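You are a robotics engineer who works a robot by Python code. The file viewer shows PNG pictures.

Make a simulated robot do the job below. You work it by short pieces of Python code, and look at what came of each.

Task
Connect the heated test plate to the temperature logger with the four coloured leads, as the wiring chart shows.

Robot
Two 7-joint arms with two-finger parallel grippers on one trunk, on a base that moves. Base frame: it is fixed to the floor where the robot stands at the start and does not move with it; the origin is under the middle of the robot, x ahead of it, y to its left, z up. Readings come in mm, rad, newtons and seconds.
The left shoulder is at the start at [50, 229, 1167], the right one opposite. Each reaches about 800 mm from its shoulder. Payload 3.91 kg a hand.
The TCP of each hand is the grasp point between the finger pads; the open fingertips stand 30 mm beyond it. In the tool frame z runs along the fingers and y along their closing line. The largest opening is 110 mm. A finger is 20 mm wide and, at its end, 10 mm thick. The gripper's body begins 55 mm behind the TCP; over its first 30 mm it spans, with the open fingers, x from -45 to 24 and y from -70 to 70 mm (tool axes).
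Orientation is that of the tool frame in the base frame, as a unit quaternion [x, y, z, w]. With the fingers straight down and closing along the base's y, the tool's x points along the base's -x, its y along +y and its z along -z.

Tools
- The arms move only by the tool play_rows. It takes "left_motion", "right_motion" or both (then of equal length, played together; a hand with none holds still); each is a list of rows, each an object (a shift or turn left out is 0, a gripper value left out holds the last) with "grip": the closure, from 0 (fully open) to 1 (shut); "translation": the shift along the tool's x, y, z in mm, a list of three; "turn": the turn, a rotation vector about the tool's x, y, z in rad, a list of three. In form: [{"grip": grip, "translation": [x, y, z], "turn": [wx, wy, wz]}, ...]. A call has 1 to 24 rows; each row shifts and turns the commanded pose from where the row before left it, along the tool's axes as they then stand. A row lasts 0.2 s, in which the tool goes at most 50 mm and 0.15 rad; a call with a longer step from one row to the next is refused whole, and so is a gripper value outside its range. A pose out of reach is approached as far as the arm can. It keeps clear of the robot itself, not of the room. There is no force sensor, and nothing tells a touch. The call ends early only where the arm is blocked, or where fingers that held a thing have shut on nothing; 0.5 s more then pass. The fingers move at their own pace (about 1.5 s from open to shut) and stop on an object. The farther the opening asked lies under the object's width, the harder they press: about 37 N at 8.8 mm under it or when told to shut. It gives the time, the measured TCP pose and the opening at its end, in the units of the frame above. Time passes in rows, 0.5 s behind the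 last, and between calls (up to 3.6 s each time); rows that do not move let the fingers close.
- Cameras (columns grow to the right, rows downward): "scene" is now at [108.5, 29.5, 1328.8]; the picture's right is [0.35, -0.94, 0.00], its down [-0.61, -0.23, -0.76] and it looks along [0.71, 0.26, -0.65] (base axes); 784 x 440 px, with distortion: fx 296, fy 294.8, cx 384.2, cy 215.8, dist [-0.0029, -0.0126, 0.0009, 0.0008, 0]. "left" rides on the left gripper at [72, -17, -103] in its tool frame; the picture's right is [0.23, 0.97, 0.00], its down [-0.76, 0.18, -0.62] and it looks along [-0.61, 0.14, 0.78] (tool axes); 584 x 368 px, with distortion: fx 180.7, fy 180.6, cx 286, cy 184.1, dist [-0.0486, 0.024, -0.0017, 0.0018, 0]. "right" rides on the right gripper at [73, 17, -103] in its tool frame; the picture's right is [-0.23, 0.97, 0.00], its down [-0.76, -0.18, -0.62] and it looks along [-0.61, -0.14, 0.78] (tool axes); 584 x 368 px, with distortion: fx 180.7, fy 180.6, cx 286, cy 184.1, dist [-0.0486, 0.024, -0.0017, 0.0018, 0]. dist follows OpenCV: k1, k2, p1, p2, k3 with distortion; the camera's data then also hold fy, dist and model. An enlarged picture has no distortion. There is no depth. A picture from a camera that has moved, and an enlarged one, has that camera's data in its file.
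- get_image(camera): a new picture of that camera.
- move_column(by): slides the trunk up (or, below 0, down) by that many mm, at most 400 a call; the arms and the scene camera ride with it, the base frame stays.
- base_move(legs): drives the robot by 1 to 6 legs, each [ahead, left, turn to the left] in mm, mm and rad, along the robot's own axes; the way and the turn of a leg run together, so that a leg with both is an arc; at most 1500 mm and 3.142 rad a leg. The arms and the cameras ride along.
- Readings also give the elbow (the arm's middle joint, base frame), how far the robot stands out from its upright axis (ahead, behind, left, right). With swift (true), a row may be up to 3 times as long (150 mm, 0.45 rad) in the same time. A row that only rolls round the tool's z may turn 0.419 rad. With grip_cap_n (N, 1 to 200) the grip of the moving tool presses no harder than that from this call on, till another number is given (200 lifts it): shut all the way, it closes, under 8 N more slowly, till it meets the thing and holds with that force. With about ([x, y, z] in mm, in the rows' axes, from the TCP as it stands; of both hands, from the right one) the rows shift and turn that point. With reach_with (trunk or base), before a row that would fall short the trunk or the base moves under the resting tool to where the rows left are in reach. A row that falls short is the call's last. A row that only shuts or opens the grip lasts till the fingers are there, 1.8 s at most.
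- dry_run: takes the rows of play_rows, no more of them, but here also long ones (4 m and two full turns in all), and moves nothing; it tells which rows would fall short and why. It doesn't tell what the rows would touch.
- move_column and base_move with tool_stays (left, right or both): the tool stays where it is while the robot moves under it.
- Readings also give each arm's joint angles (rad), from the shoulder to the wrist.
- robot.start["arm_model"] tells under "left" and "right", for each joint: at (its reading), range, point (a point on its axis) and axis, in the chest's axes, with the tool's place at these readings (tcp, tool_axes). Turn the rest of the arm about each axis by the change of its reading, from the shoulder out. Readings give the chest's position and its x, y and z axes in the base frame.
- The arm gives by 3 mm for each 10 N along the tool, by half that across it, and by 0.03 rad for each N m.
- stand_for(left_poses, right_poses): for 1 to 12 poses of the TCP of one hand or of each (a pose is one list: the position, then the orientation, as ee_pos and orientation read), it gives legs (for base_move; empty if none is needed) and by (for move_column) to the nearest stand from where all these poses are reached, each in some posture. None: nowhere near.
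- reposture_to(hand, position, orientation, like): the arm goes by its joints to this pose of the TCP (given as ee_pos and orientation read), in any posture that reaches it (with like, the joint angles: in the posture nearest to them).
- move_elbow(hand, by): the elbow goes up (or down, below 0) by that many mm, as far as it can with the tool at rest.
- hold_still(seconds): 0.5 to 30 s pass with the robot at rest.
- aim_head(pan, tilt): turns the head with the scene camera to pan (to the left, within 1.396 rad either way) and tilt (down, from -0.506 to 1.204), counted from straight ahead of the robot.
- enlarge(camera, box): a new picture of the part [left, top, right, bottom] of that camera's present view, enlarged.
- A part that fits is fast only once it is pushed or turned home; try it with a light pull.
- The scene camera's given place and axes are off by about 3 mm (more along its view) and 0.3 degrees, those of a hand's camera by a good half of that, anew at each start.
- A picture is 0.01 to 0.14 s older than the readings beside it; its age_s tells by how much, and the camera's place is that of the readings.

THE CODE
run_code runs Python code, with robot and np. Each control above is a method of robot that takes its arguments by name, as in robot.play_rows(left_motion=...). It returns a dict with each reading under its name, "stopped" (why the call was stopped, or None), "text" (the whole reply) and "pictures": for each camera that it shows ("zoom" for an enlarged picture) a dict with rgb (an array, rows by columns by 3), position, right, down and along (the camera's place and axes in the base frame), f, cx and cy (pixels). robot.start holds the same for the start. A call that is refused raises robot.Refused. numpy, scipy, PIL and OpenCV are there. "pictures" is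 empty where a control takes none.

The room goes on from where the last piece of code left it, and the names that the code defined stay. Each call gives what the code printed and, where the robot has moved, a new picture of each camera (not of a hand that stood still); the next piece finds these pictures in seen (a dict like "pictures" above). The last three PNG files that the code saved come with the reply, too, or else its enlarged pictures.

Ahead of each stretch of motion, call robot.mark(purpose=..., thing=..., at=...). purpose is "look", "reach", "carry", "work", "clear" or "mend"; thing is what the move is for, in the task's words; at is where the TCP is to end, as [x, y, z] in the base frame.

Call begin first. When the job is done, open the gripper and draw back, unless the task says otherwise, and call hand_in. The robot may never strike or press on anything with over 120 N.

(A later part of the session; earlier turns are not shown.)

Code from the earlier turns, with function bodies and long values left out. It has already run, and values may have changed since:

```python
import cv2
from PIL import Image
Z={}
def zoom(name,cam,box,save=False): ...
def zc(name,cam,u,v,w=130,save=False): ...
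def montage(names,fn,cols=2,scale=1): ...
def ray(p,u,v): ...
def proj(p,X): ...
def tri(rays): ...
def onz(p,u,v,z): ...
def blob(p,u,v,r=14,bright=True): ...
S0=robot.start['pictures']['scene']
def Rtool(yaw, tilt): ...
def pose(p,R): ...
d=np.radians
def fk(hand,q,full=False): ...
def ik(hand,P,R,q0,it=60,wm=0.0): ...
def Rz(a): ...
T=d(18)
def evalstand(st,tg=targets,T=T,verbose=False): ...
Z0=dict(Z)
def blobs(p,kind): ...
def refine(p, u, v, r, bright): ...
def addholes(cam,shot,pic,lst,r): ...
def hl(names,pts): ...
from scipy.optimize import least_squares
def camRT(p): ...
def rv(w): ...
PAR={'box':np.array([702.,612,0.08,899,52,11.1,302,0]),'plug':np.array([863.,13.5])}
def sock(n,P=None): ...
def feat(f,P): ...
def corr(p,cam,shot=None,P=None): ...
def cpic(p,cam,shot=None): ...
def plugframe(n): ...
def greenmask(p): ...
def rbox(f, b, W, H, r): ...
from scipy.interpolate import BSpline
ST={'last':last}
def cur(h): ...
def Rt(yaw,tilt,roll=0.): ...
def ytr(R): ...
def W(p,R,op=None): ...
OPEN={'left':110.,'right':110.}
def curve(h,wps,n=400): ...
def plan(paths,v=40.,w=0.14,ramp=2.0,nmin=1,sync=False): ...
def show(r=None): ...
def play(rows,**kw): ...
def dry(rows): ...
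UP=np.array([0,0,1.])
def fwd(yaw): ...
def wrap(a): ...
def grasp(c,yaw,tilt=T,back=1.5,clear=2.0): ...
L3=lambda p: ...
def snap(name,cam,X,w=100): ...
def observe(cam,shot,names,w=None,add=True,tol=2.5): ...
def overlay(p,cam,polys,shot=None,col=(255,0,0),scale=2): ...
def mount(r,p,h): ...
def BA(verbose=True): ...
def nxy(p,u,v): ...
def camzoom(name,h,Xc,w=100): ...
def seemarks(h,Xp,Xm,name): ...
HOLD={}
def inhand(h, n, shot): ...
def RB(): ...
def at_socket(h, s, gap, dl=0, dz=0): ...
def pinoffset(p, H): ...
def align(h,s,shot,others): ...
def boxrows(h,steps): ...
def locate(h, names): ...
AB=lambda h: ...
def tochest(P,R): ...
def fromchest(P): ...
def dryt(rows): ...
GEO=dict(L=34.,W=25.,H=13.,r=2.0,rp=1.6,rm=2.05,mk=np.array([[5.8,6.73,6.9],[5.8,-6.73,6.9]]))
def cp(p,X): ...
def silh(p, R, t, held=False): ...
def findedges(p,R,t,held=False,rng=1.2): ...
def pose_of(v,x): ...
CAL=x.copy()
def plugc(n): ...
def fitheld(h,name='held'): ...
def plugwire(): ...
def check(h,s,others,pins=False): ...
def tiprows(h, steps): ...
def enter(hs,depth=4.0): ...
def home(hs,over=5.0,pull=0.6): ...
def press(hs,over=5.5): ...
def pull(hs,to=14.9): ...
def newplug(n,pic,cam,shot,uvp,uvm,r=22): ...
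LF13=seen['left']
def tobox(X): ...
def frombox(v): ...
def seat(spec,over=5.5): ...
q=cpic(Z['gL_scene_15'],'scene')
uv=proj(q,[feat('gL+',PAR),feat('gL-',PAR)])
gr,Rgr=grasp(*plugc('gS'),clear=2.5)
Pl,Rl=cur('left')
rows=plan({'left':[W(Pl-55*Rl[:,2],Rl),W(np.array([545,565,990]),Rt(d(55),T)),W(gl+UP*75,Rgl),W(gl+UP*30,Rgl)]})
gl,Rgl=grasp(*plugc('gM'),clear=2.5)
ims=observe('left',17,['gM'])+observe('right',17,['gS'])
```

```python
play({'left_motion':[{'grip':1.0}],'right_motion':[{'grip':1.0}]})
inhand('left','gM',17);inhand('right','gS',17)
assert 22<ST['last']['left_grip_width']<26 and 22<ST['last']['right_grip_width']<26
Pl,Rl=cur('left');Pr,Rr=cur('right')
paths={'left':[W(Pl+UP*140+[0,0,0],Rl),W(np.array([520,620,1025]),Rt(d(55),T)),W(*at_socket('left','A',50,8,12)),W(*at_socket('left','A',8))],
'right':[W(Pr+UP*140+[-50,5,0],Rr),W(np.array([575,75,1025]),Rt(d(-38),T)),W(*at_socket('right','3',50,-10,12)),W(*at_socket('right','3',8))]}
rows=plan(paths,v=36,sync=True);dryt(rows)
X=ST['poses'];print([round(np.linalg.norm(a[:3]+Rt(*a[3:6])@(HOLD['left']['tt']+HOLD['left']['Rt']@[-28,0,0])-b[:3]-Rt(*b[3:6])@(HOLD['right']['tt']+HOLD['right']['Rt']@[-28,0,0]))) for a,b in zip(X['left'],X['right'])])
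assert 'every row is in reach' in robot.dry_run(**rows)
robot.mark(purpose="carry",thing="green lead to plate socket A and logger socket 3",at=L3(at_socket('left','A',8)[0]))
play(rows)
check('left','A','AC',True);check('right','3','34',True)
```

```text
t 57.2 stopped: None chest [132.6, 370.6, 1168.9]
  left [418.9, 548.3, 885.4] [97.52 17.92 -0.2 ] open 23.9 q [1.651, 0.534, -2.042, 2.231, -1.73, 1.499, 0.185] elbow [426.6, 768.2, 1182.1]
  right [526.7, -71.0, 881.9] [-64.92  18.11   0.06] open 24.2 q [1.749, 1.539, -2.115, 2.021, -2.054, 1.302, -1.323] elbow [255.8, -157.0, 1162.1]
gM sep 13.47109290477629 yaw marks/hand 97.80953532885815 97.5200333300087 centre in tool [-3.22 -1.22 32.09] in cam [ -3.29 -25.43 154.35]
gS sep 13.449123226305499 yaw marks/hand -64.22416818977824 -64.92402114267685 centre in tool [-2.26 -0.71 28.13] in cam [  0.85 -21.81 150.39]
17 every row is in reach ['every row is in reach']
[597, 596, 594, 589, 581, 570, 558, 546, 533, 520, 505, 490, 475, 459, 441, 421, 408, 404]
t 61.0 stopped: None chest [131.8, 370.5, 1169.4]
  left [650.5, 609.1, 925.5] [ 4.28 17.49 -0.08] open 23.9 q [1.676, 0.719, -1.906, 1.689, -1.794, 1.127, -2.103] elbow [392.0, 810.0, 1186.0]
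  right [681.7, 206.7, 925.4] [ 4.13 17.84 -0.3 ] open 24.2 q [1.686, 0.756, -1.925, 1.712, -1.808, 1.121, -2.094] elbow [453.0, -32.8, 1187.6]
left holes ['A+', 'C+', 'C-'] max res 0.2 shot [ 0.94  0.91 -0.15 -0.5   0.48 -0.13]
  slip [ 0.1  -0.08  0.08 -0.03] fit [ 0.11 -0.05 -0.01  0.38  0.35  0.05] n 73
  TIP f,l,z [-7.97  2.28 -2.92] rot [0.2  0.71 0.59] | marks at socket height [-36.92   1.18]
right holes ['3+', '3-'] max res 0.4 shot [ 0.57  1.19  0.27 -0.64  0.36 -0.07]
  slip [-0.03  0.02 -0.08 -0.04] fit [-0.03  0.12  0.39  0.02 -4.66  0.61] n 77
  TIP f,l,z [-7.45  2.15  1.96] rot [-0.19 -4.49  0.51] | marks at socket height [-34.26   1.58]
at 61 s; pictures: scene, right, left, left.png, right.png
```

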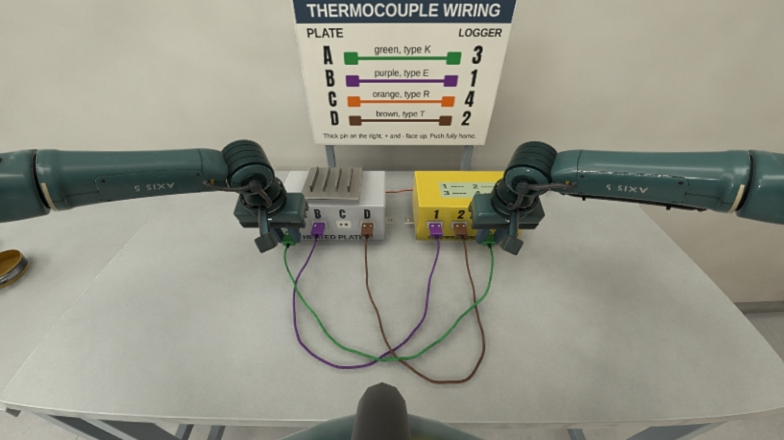

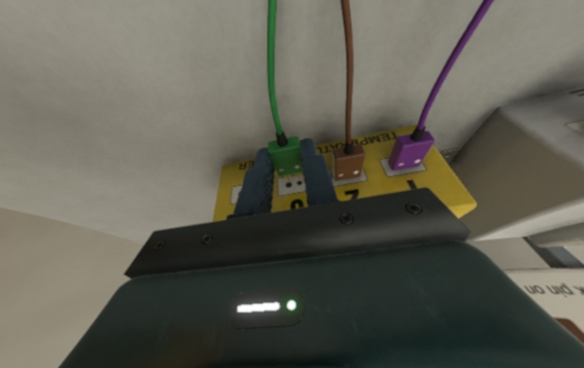

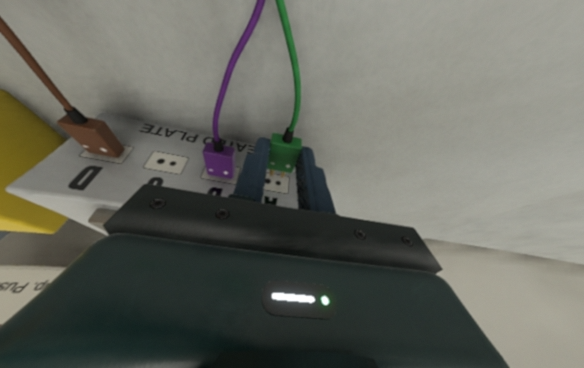

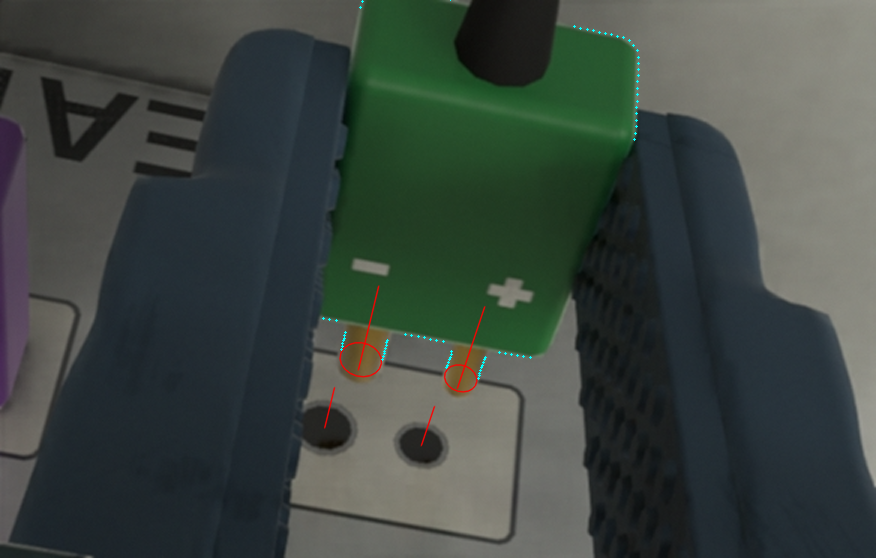

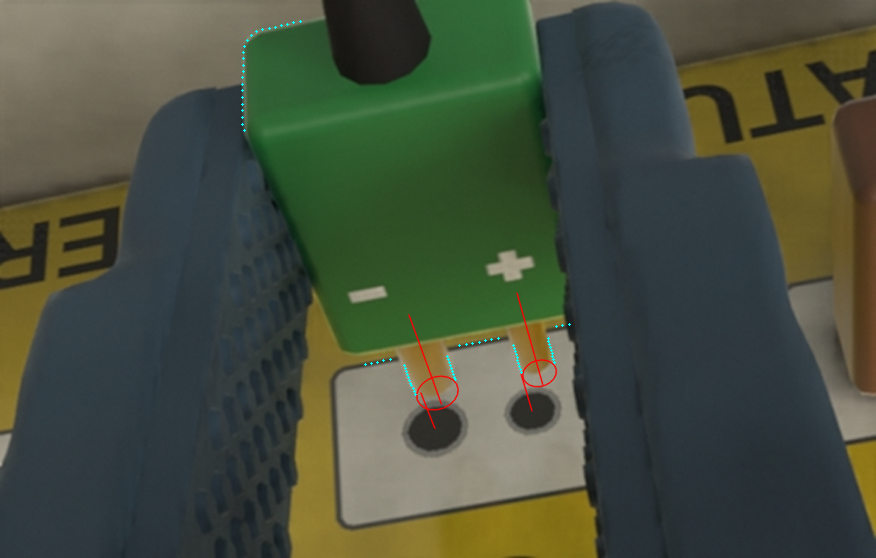

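```python
LM={}
_feat=feat
def feat(f,P): return LM[f] if f in LM else _feat(f,P)
for s in 'ABCD1234':
    for k,m in zip('+-',GEO['mk']): LM['x'+s+k]=sock(s)+RB()@(m+[-16.5,0,0])
def fitheld(h,name='held'):
    H=HOLD[h];m=seemarks(h,*H['marks'],name);pn=Z[name];p=Z[H['n']+'_held']
    H.setdefault('R0',H['R'].copy());H.setdefault('m0',np.mean(H['marks'],0))
    slip=np.array([a[:2]*X[2]-X[:2] for a,X in zip(m,H['marks'])])
    mm=GEO['mk'].mean(0);dist0=np.linalg.norm(H['m0']);muv=cp(p,np.array(H['marks']))
    def ps(x):
        R=H['R0']@rv(x[3:]/57.3);return R,H['m0']+x[:3]-R@mm
    x=np.zeros(6)
    for it in range(3):
        X,N,K,U=findedges(p,*ps(x),held=True,rng=0.9 if it==0 else 0.6)
        X=np.where(K[:,None]==0,X*(1+CAL[1:4]/[34,25,13]),X)
        def rs(x):
            R,t=ps(x)
            return np.r_[((cp(p,X@R.T+t)-U)*N).sum(1)/1.2,(cp(p,GEO['mk']@R.T+t)-muv).ravel()/0.3,(np.linalg.norm(H['m0']+x[:3])-dist0)/H.get('sd',0.25),x[3:]/np.array(H.get('sr',[1,0.4,2]))]
        s=least_squares(rs,x,loss='soft_l1');x=s.x
    x[:2]+=slip.mean(0)
    H['R'],H['t']=ps(x);print('  slip',slip.ravel(),'fit',x,'n',len(X))
    return m,pn
check('left','A',['C','xD','xB'],True);check('left','A','AC',True)
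check('right','3','34',True);check('right','3',['3','x1','x2'],True)
```

```text
left holes ['C+', 'C-', 'xD+', 'xD-', 'xB+', 'xB-'] max res 2.3 shot [ 0.47  1.31  0.26  1.57  1.15 -0.02]
  slip [ 0.1  -0.07  0.08 -0.03] fit [ 0.11  0.    0.06  0.58 -0.13 -0.73] n 71
  TIP f,l,z [-7.41  1.69 -2.88] rot [ 0.4   0.36 -0.17] | marks at socket height [-36.63   0.88]
left holes ['A+', 'C+', 'C-'] max res 0.2 shot [ 0.94  0.91 -0.15 -0.5   0.47 -0.12]
  slip [ 0.1  -0.08  0.08 -0.03] fit [ 0.11  0.    0.06  0.58 -0.13 -0.73] n 71
  TIP f,l,z [-7.82  1.97 -2.7 ] rot [ 0.4   0.24 -0.19] | marks at socket height [-36.92   1.19]
right holes ['3+', '3-'] max res 0.4 shot [ 0.57  1.19  0.27 -0.64  0.36 -0.08]
  slip [-0.04  0.02 -0.07 -0.04] fit [-0.07 -0.02  0.04 -0.07  0.36  0.13] n 66
  TIP f,l,z [-8.32  1.95 -0.25] rot [-0.28  0.53  0.02] | marks at socket height [-34.26   1.58]
right holes ['3+', '3-', 'x1+', 'x1-', 'x2+', 'x2-'] max res 2.0 shot [ 1.23  1.24  1.09 -0.5  -2.91 -0.31]
  slip [-0.03  0.02 -0.07 -0.04] fit [-0.07 -0.01  0.04 -0.07  0.36  0.13] n 66
  TIP f,l,z [-7.61  1.91 -0.69] rot [-0.39  0.57 -0.13] | marks at socket height [-34.06   1.69]
at 61 s; pictures: left.png, right.png
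```

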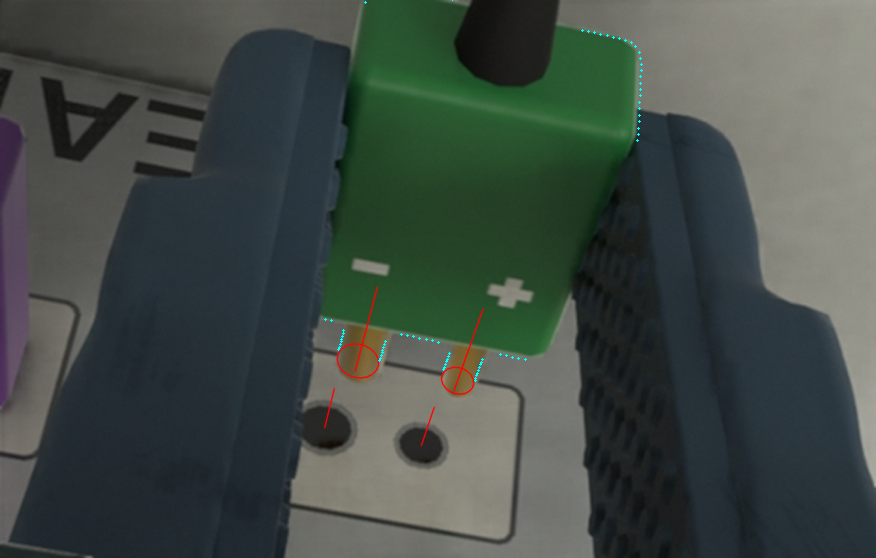

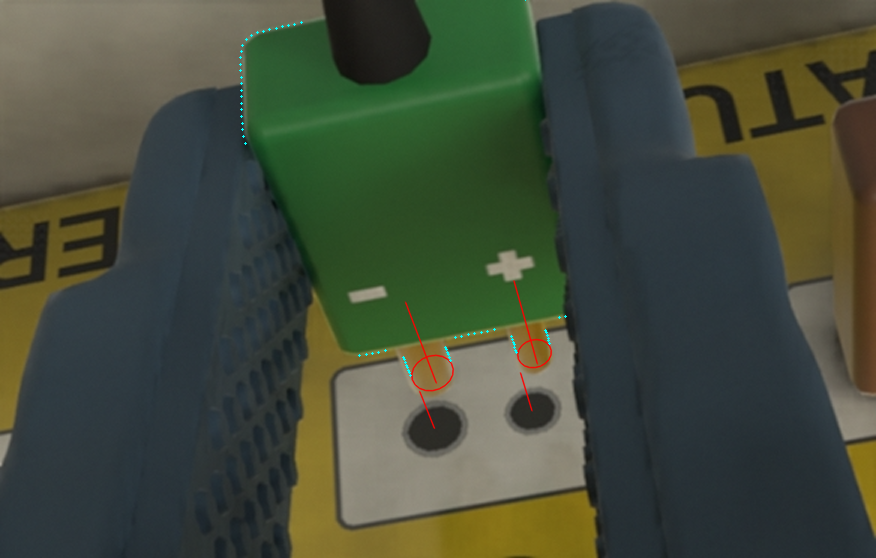

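```python
HOLD['left']['e']=np.array([-7.8,2.22,-2.85]);HOLD['left']['a']=d(np.array([0.25,0.5,0.4]))
HOLD['right']['e']=np.array([-7.9,1.93,-0.5]);HOLD['right']['a']=d(np.array([-0.3,0.4,0.0]))
robot.mark(purpose="work",thing="green lead's plugs into sockets A and 3",at=L3(at_socket('left','A',-15.5)[0]))
seat({'left':('A',['C','xD','xB']),'right':('3',['4','x1','x2'])},6)
```

```text
t 62.4 stopped: None chest [131.9, 370.6, 1169.3]
  left [662.1, 609.1, 928.4] [ 3.75 17.59 -0.47] open 23.9 q [1.67, 0.7, -1.894, 1.642, -1.773, 1.121, -2.145] elbow [395.4, 808.6, 1188.0]
  right [694.6, 204.9, 925.8] [ 4.09 18.2   0.16] open 24.2 q [1.677, 0.744, -1.916, 1.663, -1.792, 1.107, -2.129] elbow [458.1, -27.4, 1188.2]
left holes ['C+', 'C-', 'xD+', 'xD-', 'xB+', 'xB-'] max res 1.7 shot [-0.08  1.25  0.92  1.08  1.09 -0.11]
  slip [ 0.08 -0.08  0.07 -0.04]
  TIP f,l,z [ 3.59 -0.25 -0.22] rot [ 0.08  0.27 -0.7 ] | marks at socket height [-22.58  -0.42]
right holes ['4-', 'x1+', 'x1-', 'x2+', 'x2-'] max res 1.9 shot [ 0.82  0.17  1.08 -0.65 -4.71 -0.02]
  slip [-0.03  0.02 -0.07 -0.04]
  TIP f,l,z [ 3.86  0.02 -0.33] rot [ 0.02  0.3  -0.26] | marks at socket height [-22.34  -0.23]
t 64.0 stopped: None chest [131.1, 371.7, 1168.2]
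  left [674.3, 609.3, 929.4] [ 3.68 17.6  -0.22] open 23.9 q [1.658, 0.667, -1.885, 1.569, -1.752, 1.121, -2.189] elbow [402.8, 802.0, 1183.5]
  right [704.6, 204.9, 926.1] [ 4.45 17.86  0.23] open 24.2 q [1.665, 0.712, -1.906, 1.59, -1.761, 1.105, -2.182] elbow [461.8, -18.8, 1184.3]
left holes ['C+', 'C-', 'xD+', 'xD-', 'xB+', 'xB-'] max res 2.0 shot [0.95 0.78 0.12 1.97 0.62 1.33]
  slip [ 0.09 -0.08  0.08 -0.05]
  TIP f,l,z [15.92 -0.64 -0.42] rot [ 0.29  0.41 -0.69] | marks at socket height [-10.4   -0.86]
right holes ['4-', 'x1+', 'x1-', 'x2+', 'x2-'] max res 1.4 shot [ 1.09  0.46 -1.21  0.12 -2.17  1.3 ]
  slip [-0.02  0.01 -0.03 -0.05]
  TIP f,l,z [15.71 -0.08 -0.38] rot [-0.05  0.7   0.04] | marks at socket height [-10.29  -0.45]
t 65.0 stopped: None chest [132.9, 371.8, 1170.1]
  left [674.2, 609.3, 929.3] [ 3.79 17.73 -0.24] open 23.9 q [1.662, 0.674, -1.885, 1.585, -1.761, 1.121, -2.176] elbow [401.7, 802.5, 1184.5]
  right [704.6, 204.8, 925.9] [ 4.45 17.97  0.23] open 24.2 q [1.669, 0.721, -1.906, 1.607, -1.772, 1.103, -2.173] elbow [460.9, -19.9, 1187.2]
left holes ['C+', 'C-', 'xD+', 'xD-', 'xB+', 'xB-'] max res 2.7 shot [-0.47  1.13  0.04  2.21  0.6   0.03]
  slip [ 0.08 -0.08  0.07 -0.04]
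  TIP f,l,z [16.09 -0.68 -0.48] rot [ 0.28  0.17 -0.71] | marks at socket height [-10.47  -0.92]
right holes ['4-', 'x1+', 'x1-', 'x2+', 'x2-'] max res 1.5 shot [ 0.6  -0.47  1.01  0.22 -2.97  0.45]
  slip [-0.02  0.   -0.04 -0.06]
  TIP f,l,z [15.7  -0.08 -0.34] rot [0.   0.46 0.16] | marks at socket height [-10.42  -0.5 ]
at 65 s; pictures: scene, right, left, left.png, right.png
```

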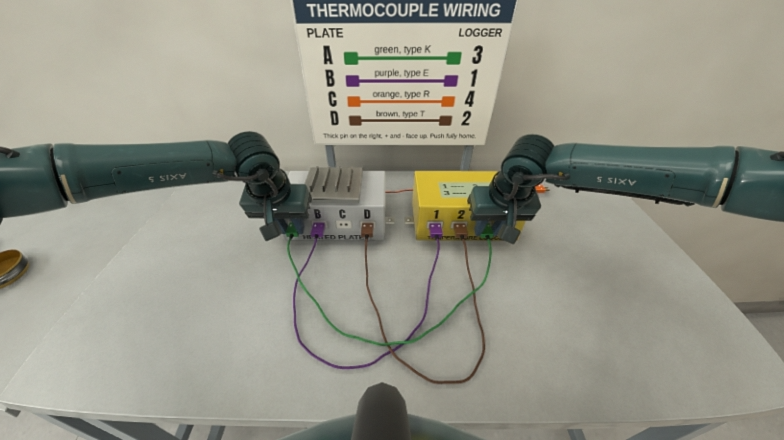

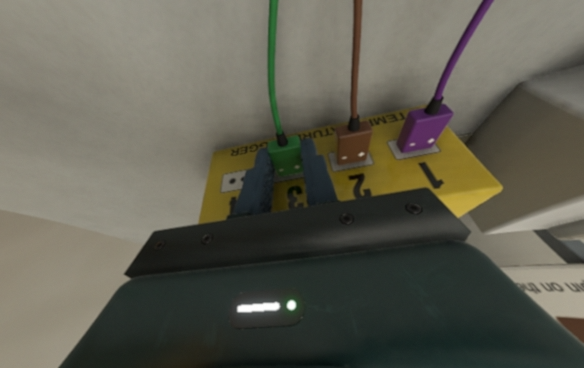

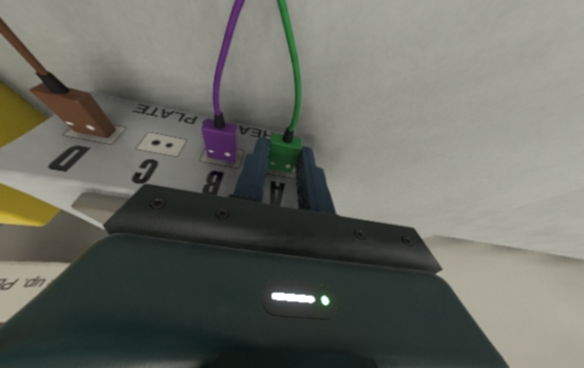

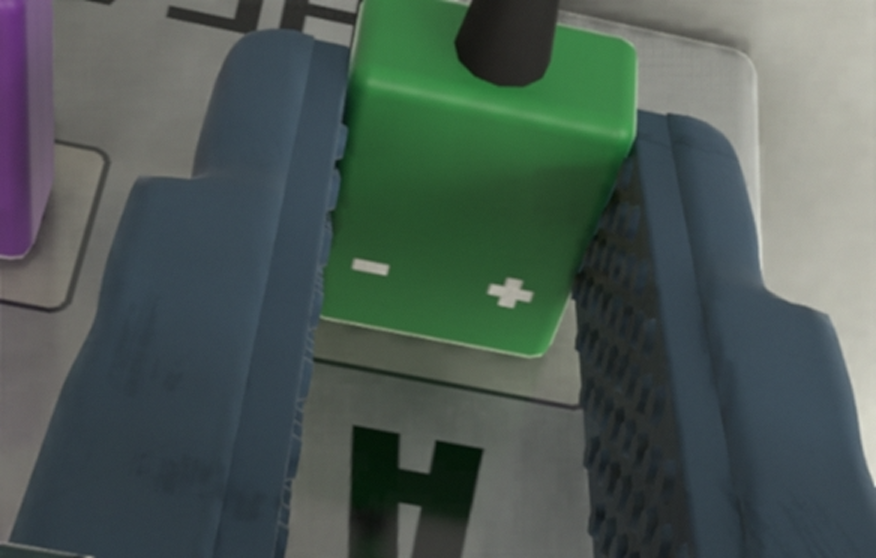

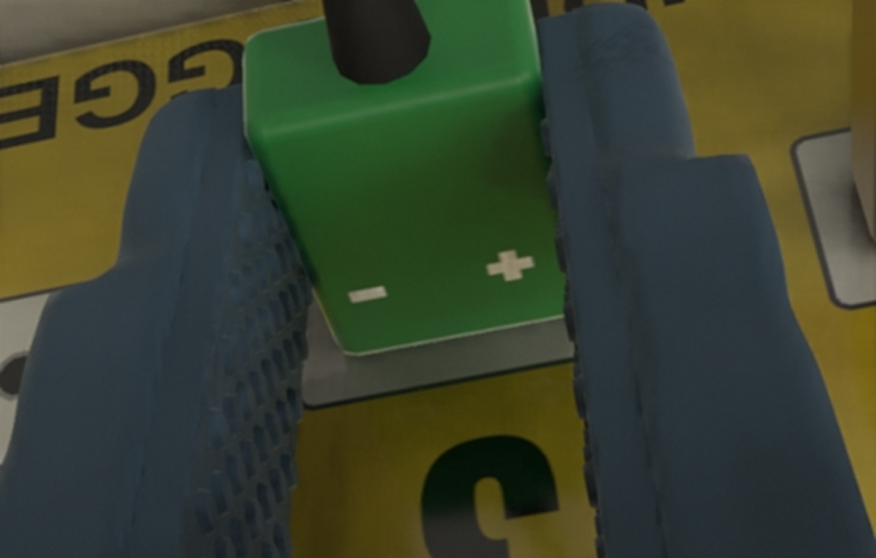

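```python
def onf(q,u,v,ax,val):
    o,dd=ray(q,u,v);o=tobox(o);dd=RB().T@dd;return o+dd*(val-o[ax])/dd[ax]
q=cpic(Z['plate1'],'scene',1)
print('plate front top L,R',onf(q,37,208,0,1.5),onf(q,708,212,0,1.5),'bottom',onf(q,100,410,0,1),onf(q,704,412,0,1))
ql_=cpic(Z['logger1'],'scene',1);print('logger top L,R',onf(ql_,88,211,0,1.5),onf(ql_,759,214,0,1.5))
q0_=cpic(Z0['plate'],'scene',0)
print('hot plate front top L',tobox(tri([ray(q,187,162),ray(q0_,190,77)])[0]),'R',tobox(tri([ray(q,546,163),ray(q0_,473,117)])[0]))
print('fin front top 1',tobox(tri([ray(q,257,86),ray(q0_,259,21)])[0]),'4',tobox(tri([ray(q,484,86),ray(q0_,440,43)])[0]))
print('plate back bottom R',onf(q0_,754,234,2,0))
qf=cpic(Z['front13'],'scene')
print('back top',onf(qf,56,60,2,98),onf(qf,322,59,2,98),onf(qf,672,61,2,98))
s0=cpic(S0,'scene',0);s1=cpic(seen['scene'],'scene')
print('table front',onf(s1,200,413,2,0),onf(s1,600,415,2,0),'back',onf(s1,250,171,2,0),onf(s1,560,171,2,0))
qc=cpic(Z['chart2'],'scene')
print('chart BL',tobox(tri([ray(qc,131,420),ray(s0,302,105)])[0]),tri([ray(qc,131,420),ray(s0,302,105)])[1])
Xd=tri([ray(qc,249,351),ray(s0,330,88)])[0];print('chart brown sq',tobox(Xd))
print('chart BR',onf(qc,619,421,0,tobox(Xd)[0]))
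qL=cpic(LF13,'left',13);print('from left cam: back top left',onf(qL,37,134,2,98),'front top left',onf(qL,45,25,2,98))
# gripper outline, from the side views
P,R=cur('right')
zc('gr','scene',510,190,200,True);zc('gl','scene',262,190,200,True)
zc('belly','scene',384,400,200,True);
```

```text
plate front top L,R [ 1.5  35.03 98.7 ] [   1.5  -194.07   97.91] bottom [ 1.   34.82  2.11] [   1.   -192.5     2.42]
logger top L,R [   1.5  -264.11   98.63] [   1.5  -491.18   98.27]
hot plate front top L [ 10.01 -16.93 112.12] R [   9.88 -139.02  112.02]
fin front top 1 [ 30.51 -39.47 129.13] 4 [  31.08 -117.3   129.27]
plate back bottom R [ 138.33 -192.59    0.  ]
back top [136.83  36.56  98.  ] [ 139.45 -192.27   98.  ] [ 137.53 -491.61   98.  ]
table front [-342.23   64.85    0.  ] [-340.33 -495.66   -0.  ] back [297.23 220.41   0.  ] [ 301.5  -720.63    0.  ]
chart BL [213.51 -11.66 131.47] [np.float64(0.43093162813877534), np.float64(0.43093162813888264)]
chart brown sq [ 209.19 -120.82  195.39]
chart BR [ 209.19 -441.28  132.92]
from left cam: back top left [135.29  36.8   98.  ] front top left [-1.78 36.6  98.  ]
Traceback (most recent call last):
  File "code51", line 23, in <module>
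    zc('belly','scene',384,400,200,True);
    ~~^^^^^^^^^^^^^^^^^^^^^^^^^^^^^^^^^^
  File "code2", line 12, in zc
    return zoom(name,cam,[u-w/2,v-h/2,u+w/2,v+h/2],save)
  File "code2", line 6, in zoom
    r=robot.enlarge(camera=cam,box=[float(b) for b in box])
Refused: 456.25 is not a number from 0 to 440
at 65 s; pictures: gr.png, gl.png
```

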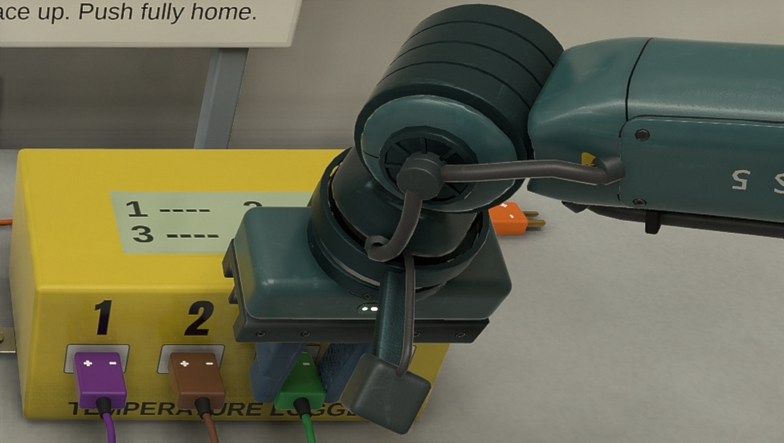

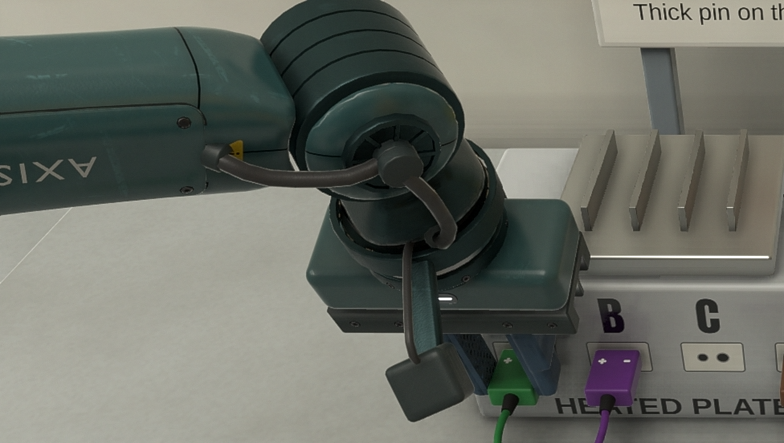

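```python
print('robot in box frame',tobox([*ST['last']['robot x, y, heading'][:2],849.5]))
cL,yL=plugc('oL');cR,yR=plugc('oR')
def grasp_rev(c,yaw,lean=d(7),back=5.5,clear=2.5,roll=0.):
    R=Rt(yaw+np.pi,lean,roll);tip=c-back*fwd(yaw)+UP*(-6.5+clear+10*abs(np.sin(lean)));return tip-30*R[:,2],R
gl,Rgl=grasp_rev(cL,yL);gr,Rgr=grasp(cR,yR,clear=2.5)
f_=RB()[:,0]
for sh in (0,20,40,60,80):
    print(sh,'both',robot.stand_for(left_poses=[pose(gl-sh*f_,Rgl)],right_poses=[pose(gr-sh*f_,Rgr)])['text'].replace('\n',' '))
print('L',robot.stand_for(left_poses=[pose(gl,Rgl)])['text'].replace('\n',' '))
print('R',robot.stand_for(right_poses=[pose(gr,Rgr)])['text'].replace('\n',' '))
import os;print([f for f in sorted(os.listdir('.'))][:8])
zoom('belly','scene',[250,290,520,440],True)
zoom('chart3','scene',[295,90,425,163],True)
print(Image.open('002_zoom.png').info)
```

```text
robot in box frame [-588.52 -194.02   -0.14]
0 both legs: None by: None
20 both legs: None by: None
40 both legs: None by: None
60 both legs: None by: None
80 both legs: None by: None
L legs: [[75.0, 225.0, 0.0], [0.0, 0.0, -1.571]] by: -200.0
R legs: [[75.0, -300.0, 0.0], [0.0, 0.0, 1.571]] by: -200.0
['.link', '.mark', '.new', '.shown', 'a.png', 'chart1.png', 'chart2.png', 'chart_r.png']
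Traceback (most recent call last):
  File "code52", line 15, in <module>
    print(Image.open('002_zoom.png').info)
          ~~~~~~~~~~^^^^^^^^^^^^^^^^
FileNotFoundError: [Errno 2] No such file or directory: '002_zoom.png'
at 65 s; pictures: scene, belly.png, chart3.png
```

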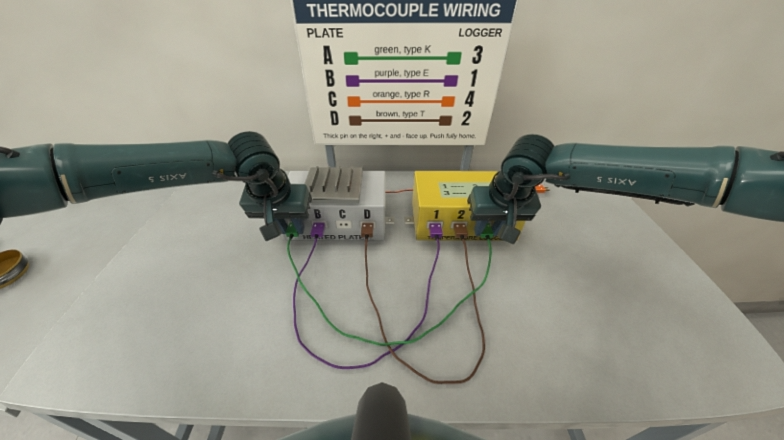

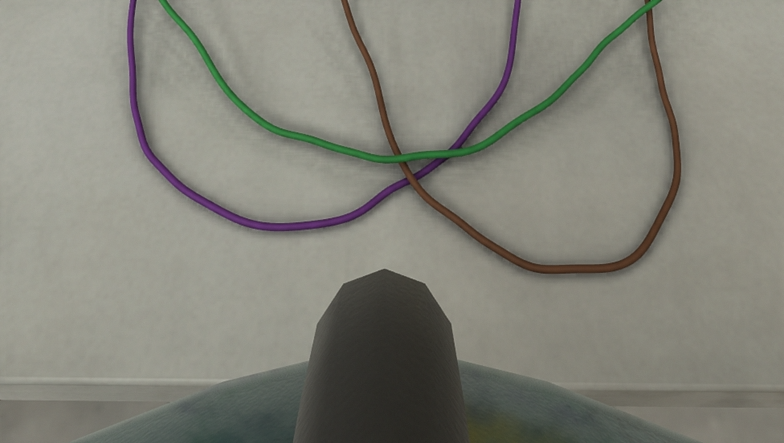

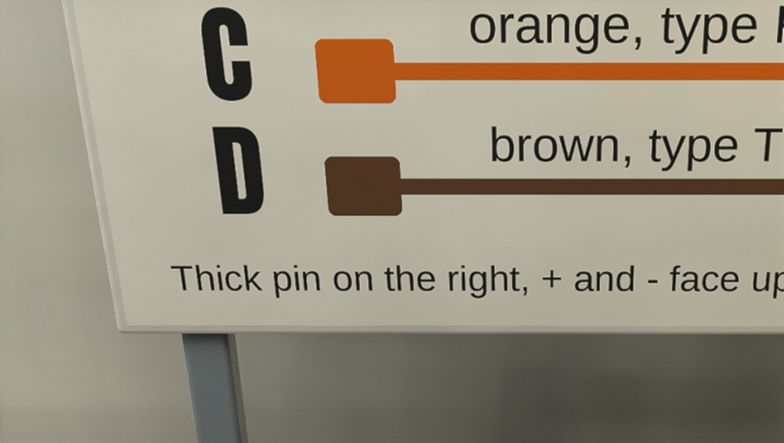

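```python
robot.mark(purpose="clear",thing="green lead's plugs",at=L3(cur('left')[0]))
play({'left_motion':[{'grip':1-35/110}],'right_motion':[{'grip':1-35/110}]})
YREF={'left':d(140),'right':0.}
_curve=curve
def curve(h,wps,n=400):
    p,R=cur(h);C=np.array([W(p,R,OPEN[h])]+list(wps),float)
    C[:,3]=wrap(C[:,3]-YREF[h])+YREF[h]
    for i in range(1,len(C)):
        if np.isnan(C[i,6]):C[i,6]=C[i-1,6]
    k=min(2,len(C)-1);m=len(C);t=np.r_[[0]*k,np.linspace(0,1,m-k+1),[1]*k]
    return BSpline(t,C,k)(np.linspace(0,1,n))
Pl,Rl=cur('left');Pr,Rr=cur('right')
rows=plan({'left':[W(Pl-60*Rl[:,2],Rl),W(frombox([-60,30,170]),Rt(d(30),T)),W(frombox([-70,90,210]),Rt(d(160),d(15)))],
'right':[W(Pr-60*Rr[:,2],Rr),W(frombox([-60,-470,165]),Rt(d(-20),T)),W(frombox([-40,-615,185]),Rgr)]},sync=True)
dryt(rows);assert 'every row is in reach' in robot.dry_run(**{k:v[:24] for k,v in rows.items()})
robot.mark(purpose="reach",thing="orange lead's two plugs behind the boxes",at=L3(gl))
play(rows)
```

```text
t 65.8 stopped: None chest [131.8, 372.3, 1168.6]
  left [672.6, 609.8, 930.3] [ 3.79 17.73 -0.24] open 34.8 q [1.663, 0.674, -1.885, 1.588, -1.761, 1.122, -2.175] elbow [403.5, 804.1, 1184.0]
  right [703.7, 207.2, 926.7] [ 4.45 18.44  0.21] open 34.8 q [1.67, 0.724, -1.906, 1.616, -1.782, 1.101, -2.164] elbow [461.2, -22.8, 1186.9]
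23 every row is in reach ['every row is in reach']
t 70.8 stopped: None chest [132.4, 371.0, 1166.8]
  left [627.0, 696.9, 1057.7] [159.9   14.82   0.06] open 34.8 q [1.902, 0.646, -1.902, 1.23, -1.251, 1.798, 0.106] elbow [395.7, 797.5, 1245.2]
  right [707.7, -5.9, 1034.2] [-85.91  17.99  -0.07] open 34.8 q [1.878, 0.867, -1.925, 1.274, -1.639, 1.635, -1.197] elbow [426.3, -58.3, 1227.3]
at 71 s; pictures: scene, right, left
```

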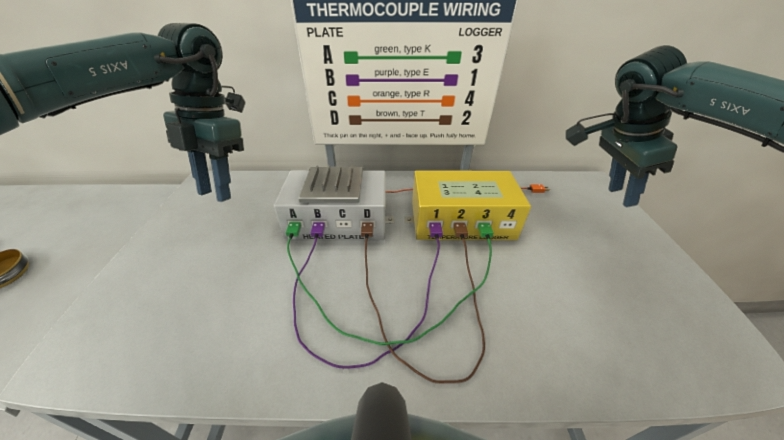

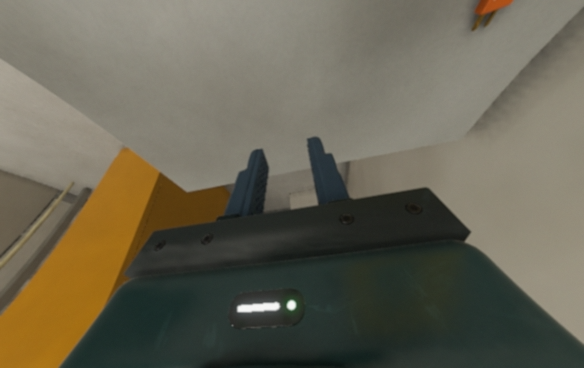

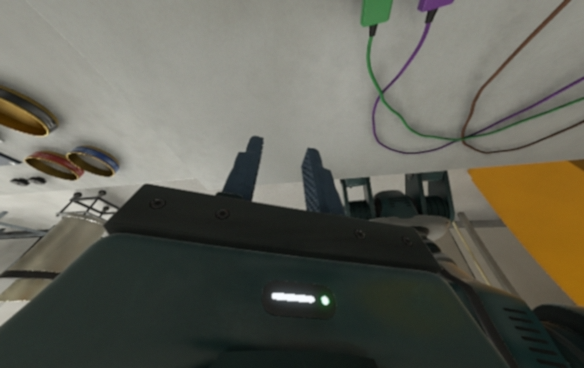

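```python
LF20=seen['left']
p=zoom('hip20','left',[320,150,520,276])
Image.fromarray(cv2.resize(p['rgb'][::-1,::-1],None,fx=2,fy=2,interpolation=cv2.INTER_CUBIC)).point(lambda x:min(255,int(255*(x/255)**0.6))).save('a.png')
P,R=cur('left')
def tbox(x0,x1,y0,y1,z0,z1,P,R):
    o=[[(x0,y0,z),(x1,y0,z),(x1,y1,z),(x0,y1,z),(x0,y0,z)] for z in(z0,z1)]+[[(x,y,z0),(x,y,z1)] for x in(x0,x1) for y in(y0,y1)]
    return [np.array(k,float)@R.T+P for k in o]
p=snap('lg20','scene',P-70*R[:,2],260)
Image.fromarray(overlay(p,'scene',tbox(-24,24,-62,62,-55,-108,P,R)+tbox(-10,10,-27.4,27.4,30,0,P,R),scale=2)).save('b.png')
```

```text
at 71 s; pictures: a.png, b.png
```

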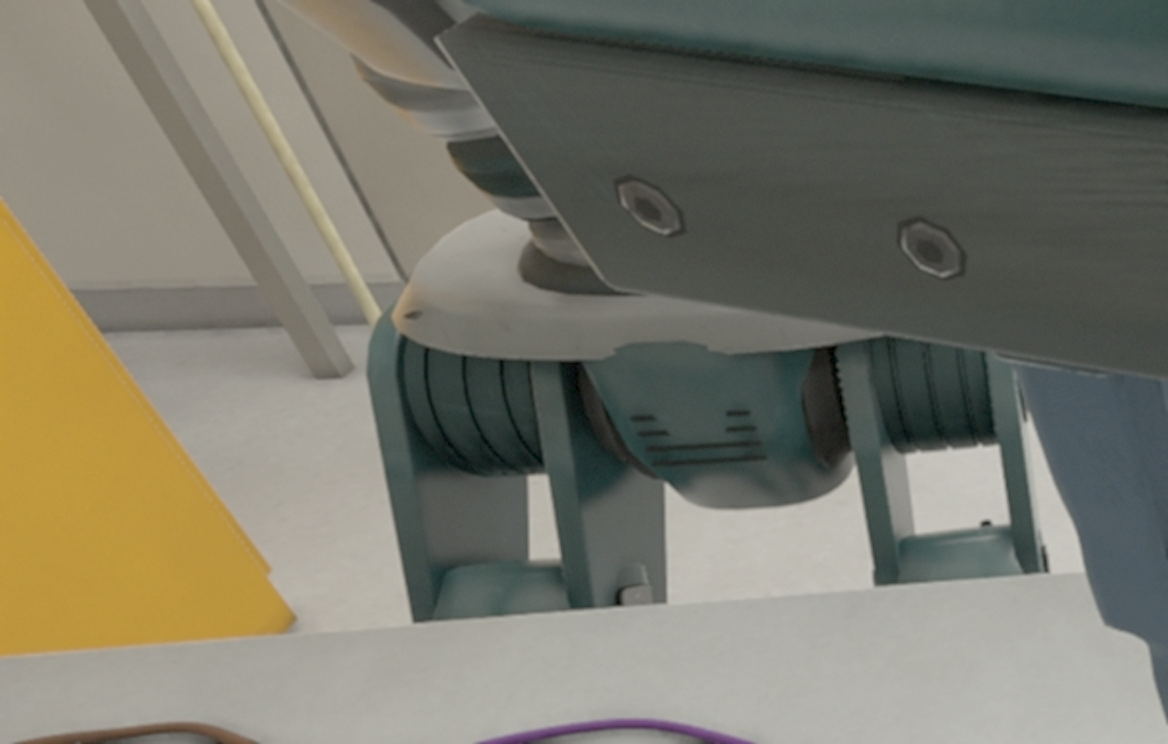

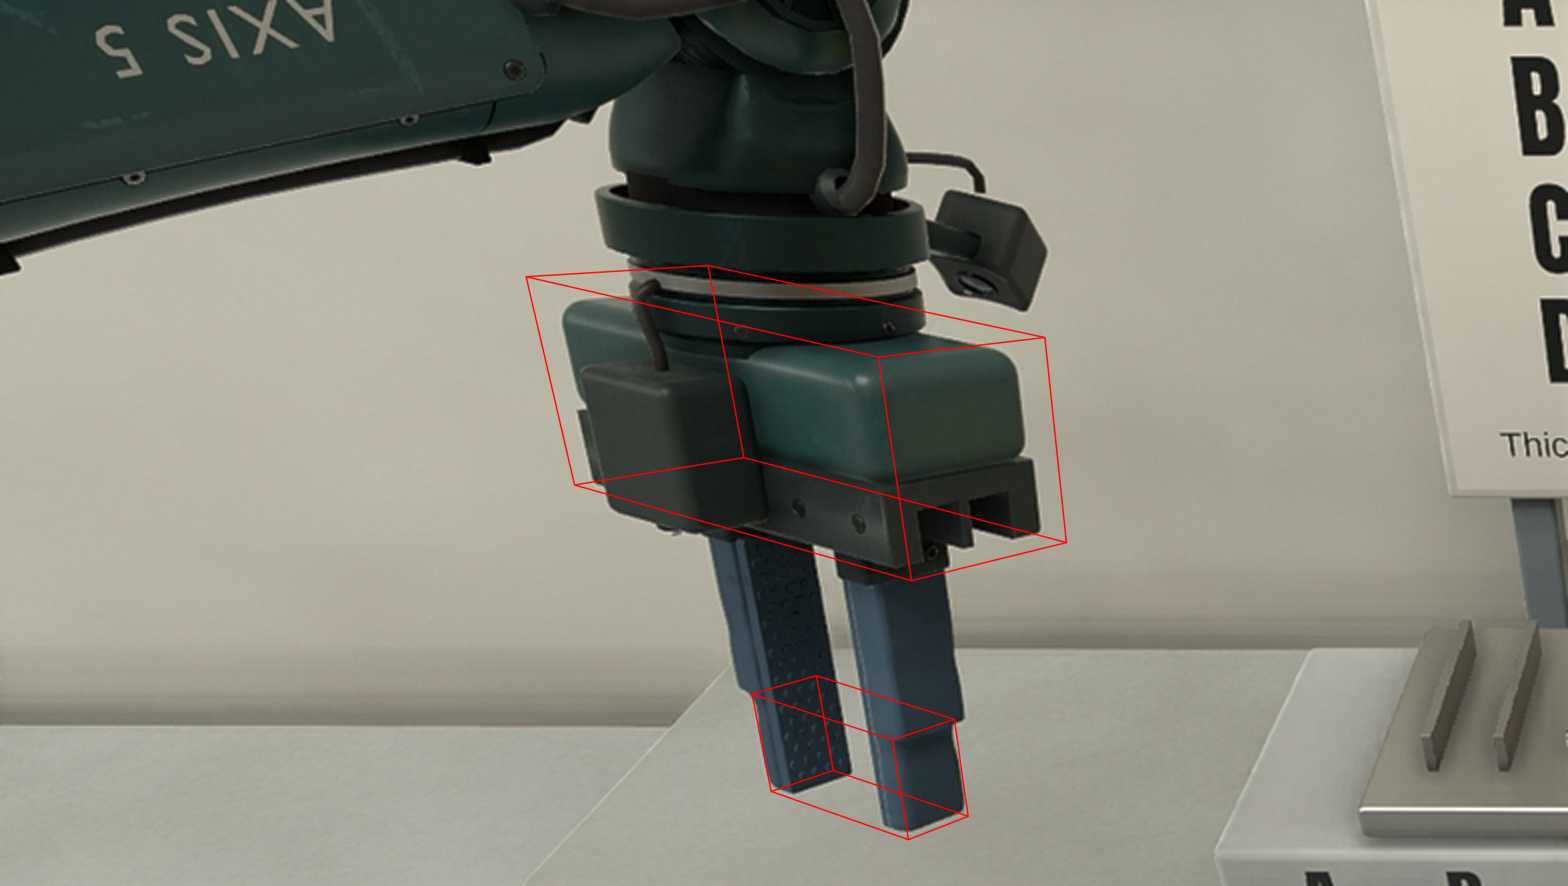

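```python
q=cpic(Z['hip20'],'left');r_=ST['last'];Rb=np.array(r_['chest axes']).T;Cb=np.array(r_['chest position'])*[1,1,0]
def rr(U,V):
    o,dd=ray(q,583.25-U/2,371.25-V/2);return Rb.T@(o-Cb),Rb.T@dd
for n,(U,V) in dict(vent1=(704,445),vent2=(709,461),notch=(662,345),waist=(600,292)).items():
    o,dd=rr(U,V);print(n,o-dd*o[1]/dd[1])
Mm=np.array([1,-1,1])
for n,(a,b) in dict(ventS=((642,418),(738,413)),vent2=((652,465),(766,458)),notch=((615,353),(709,349))).items():
    o1,d1=rr(*a);o2,d2=rr(*b);print(n,tri([(o1*Mm,d1*Mm),(o2,d2)]))
def line(a1,a2,b1,b2):
    o,d1=rr(*a1);_,d2=rr(*a2);n=np.cross(d1,d2)*Mm;o=o*Mm
    out=[]
    for b in(b1,b2):
        o2,dd=rr(*b);out.append(o2+dd*((o-o2)@n)/(dd@n))
    return out
print('outer edge',line((371,390),(413,618),(1021,420),(1044,570)))
print('outer plate inner edge',line((401,400),(435,600),(997,420),(1021,570)))
print('inner plate outer edge',line((535,385),(570,605),(870,380),(898,575)))
print('inner plate inner edge',line((565,385),(597,605),(843,390),(875,570)))
```

```text
vent1 [  8.96   0.   788.6 ]
vent2 [ 10.34   0.   778.04]
notch [ 13.63   0.   857.14]
waist [ 56.84   0.   907.59]
ventS (array([ 12.24,  25.56, 810.95]), [np.float64(0.14686728148073863), np.float64(0.14745443292552277)])
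vent2 (array([ 10.21,  31.53, 777.61]), [np.float64(0.1433314124842385), np.float64(0.14406501770356042)])
notch (array([ 16.19,  23.72, 854.72]), [np.float64(0.13663499762131662), np.float64(0.13722381271354678)])
outer edge [array([-15.49, 181.41, 779.13]), array([ 29.18, 185.8 , 686.98])]
outer plate inner edge [array([-14.44, 166.53, 780.77]), array([ 30.63, 171.16, 689.78])]
inner plate outer edge [array([-24.45,  93.19, 809.23]), array([ 35.62,  95.25, 698.17])]
inner plate inner edge [array([-20.66,  76.95, 805.14]), array([ 32.  ,  81.29, 701.07])]
at 71 s; pictures: none, as the robot has not moved
```

```python
zoom('chartL20','scene',[295,80,425,153]);zoom('chartR20','scene',[400,80,530,153])
observe('scene',20,['C','4','oR'])
rows=plan({'left':[W(frombox([-70,120,190]),Rgl)]},ramp=1.5)
dryt(rows);assert 'every row is in reach' in robot.dry_run(**rows)
play(rows)
t0=ST['last']['clock']
r=robot.base_move(legs=[[88,-34,-0.008]]);ST['last']=r;show();print(r['clock']-t0,r['robot x, y, heading'],tobox(r['chest position']))
print([l for l in r['text'].split('\n') if l.split(':')[0] not in r])
```

```text
C+ [0.03 0.08]; C- [0.05 0.08]; 4+ [-0.03  0.09]; 4- [-0.01  0.09]; oR+ [-0.14 -0.09]; oR- [-0.12 -0.09]; 
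16 every row is in reach ['every row is in reach']
t 74.4 stopped: None chest [131.3, 371.1, 1165.9]
  left [622.9, 726.5, 1040.0] [-85.86   7.06  -0.01] open 34.8 q [1.984, 0.89, -2.002, 1.436, -1.192, 1.452, 2.032] elbow [335.9, 847.6, 1240.9]
  right [707.7, -5.7, 1034.5] [-85.9   17.91   0.01] open 34.8 q [1.88, 0.867, -1.925, 1.276, -1.639, 1.637, -1.197] elbow [422.2, -59.9, 1222.8]
t 75.8 stopped: None chest [224.3, 344.0, 1165.9]
  left [719.1, 695.0, 1041.0] [-86.42   7.06   0.02] open 34.8 q [1.984, 0.89, -2.002, 1.436, -1.192, 1.452, 2.03] elbow [434.9, 821.3, 1241.0]
  right [796.9, -37.1, 1034.1] [-86.23  18.15  -0.03] open 34.8 q [1.88, 0.867, -1.925, 1.276, -1.639, 1.637, -1.197] elbow [513.9, -88.1, 1226.1]
1.3999999999999915 [224.4, 342.7, 0.076] [-496.96 -231.53  316.26]
[]
at 76 s; pictures: scene, right, left, 490_zoom.png, 492_zoom.png, 494_zoom.png
```

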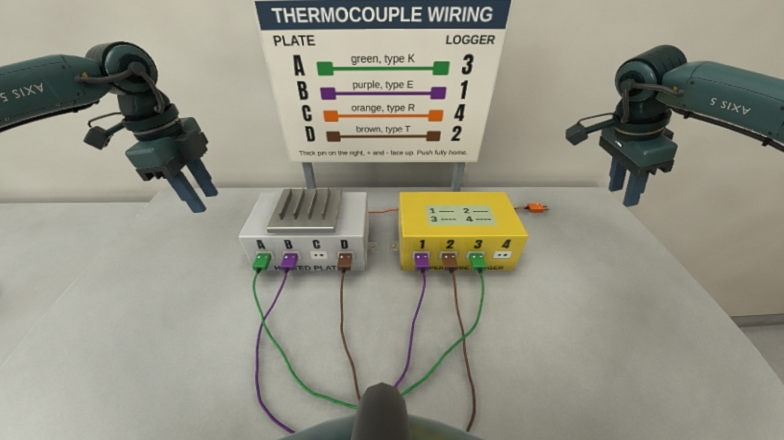

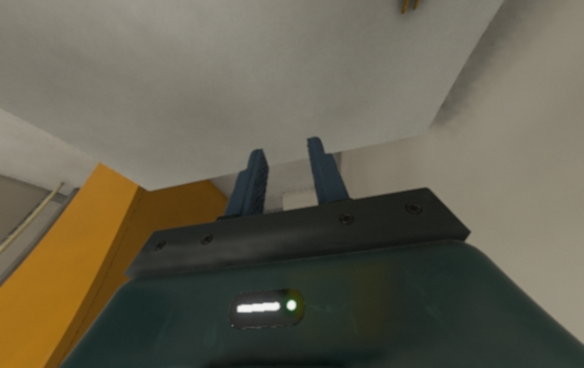

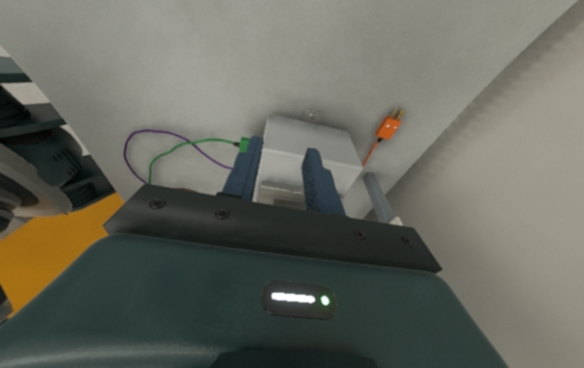

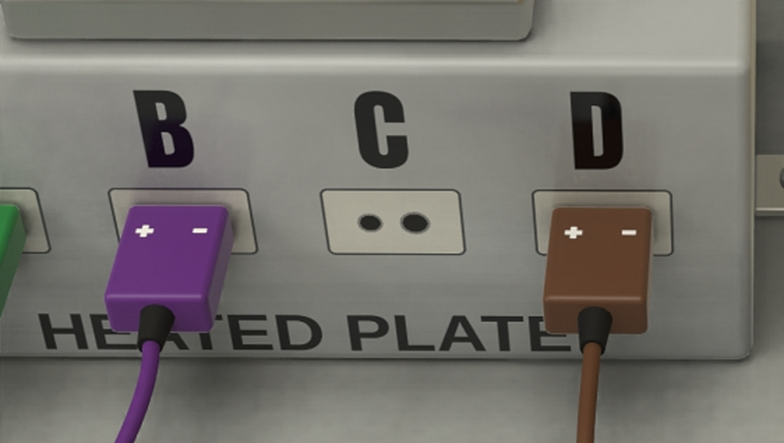

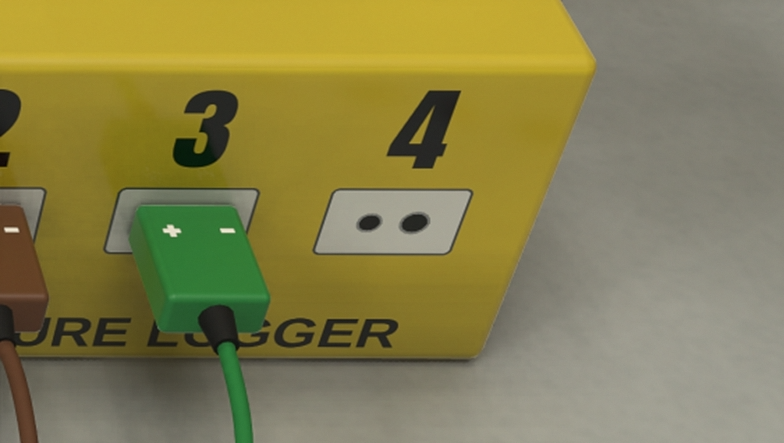

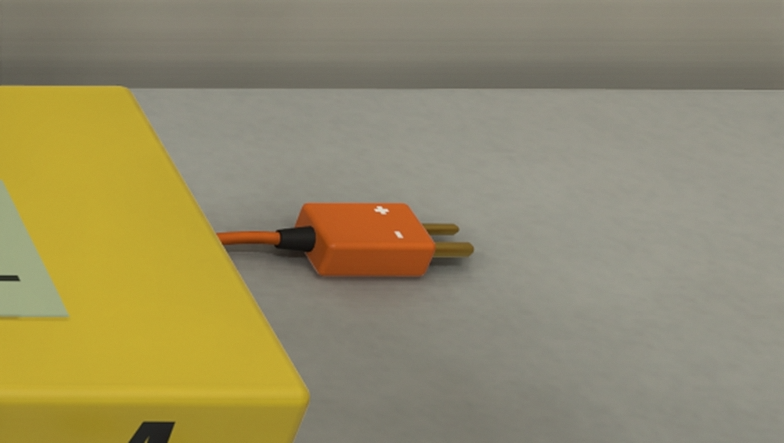

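```python
observe('left',21,['oL']);observe('scene',21,['C','4','oR']);BA(False)
print(tobox(plugc('oL')[0]),np.degrees(plugc('oL')[1]),tobox(plugc('oR')[0]))
p=zoom('hip21','left',[0,60,250,290])
r_=ST['last'];Rb=np.array(r_['chest axes']).T;Cb=np.array(r_['chest position'])*[1,1,0]
polys=[[Cb+Rb@np.array([x,0,z]) for z in (750,850,950,1050,1150)] for x in (0,60)]+[[Cb+Rb@np.array([x,0,z]) for x in (0,60)] for z in (750,850,950,1050)]
im=overlay(p,'left',polys,21);Image.fromarray(im[::-1,::-1]).point(lambda x:min(255,int(255*(x/255)**0.6))).save('a.png')
p=zoom('post21','left',[330,140,450,230]);Image.fromarray(cv2.resize(p['rgb'],None,fx=2,fy=2,interpolation=cv2.INTER_CUBIC)).save('b.png')
zoom('chartL21','scene',[260,100,390,173]);zoom('chartR21','scene',[380,100,510,173])
sift=cv2.SIFT_create();Xs=[]
for a,b in(('chartL20','chartL21'),('chartR20','chartR21')):
    ka,da=sift.detectAndCompute(cv2.cvtColor(Z[a]['rgb'],cv2.COLOR_RGB2GRAY),None);kb,db=sift.detectAndCompute(cv2.cvtColor(Z[b]['rgb'],cv2.COLOR_RGB2GRAY),None)
    qa=cpic(Z[a],'scene',20);qb=cpic(Z[b],'scene',21);Xs=[]
    for m,n in cv2.BFMatcher().knnMatch(da,db,2):
        if m.distance<0.6*n.distance:
            X,e=tri([ray(qa,*ka[m.queryIdx].pt),ray(qb,*kb[m.trainIdx].pt)])
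            if e[0]<0.3:Xs.append(tobox(X))
    print(a,len(Xs),np.percentile(np.array(Xs)[:,0],[25,50,75]))
```

```text
oL+ [0.73 0.19]; oL- [0.74 0.19]; 
C+ [-0.05  0.06]; C- [-0.02  0.05]; 4+ [ 0.   -0.01]; 4- [ 0.03 -0.02]; oR+ [ 0.   -0.25]; oR- [ 0.01 -0.29]; 
rms 0.49 bad []
[197.82  60.05   6.3 ] 94.15889318586929 [ 197.71 -609.76    6.3 ]
chartL20 182 [209.26 209.83 210.27]
chartR20 147 [206.91 208.05 209.22]
at 76 s; pictures: a.png, b.png
```

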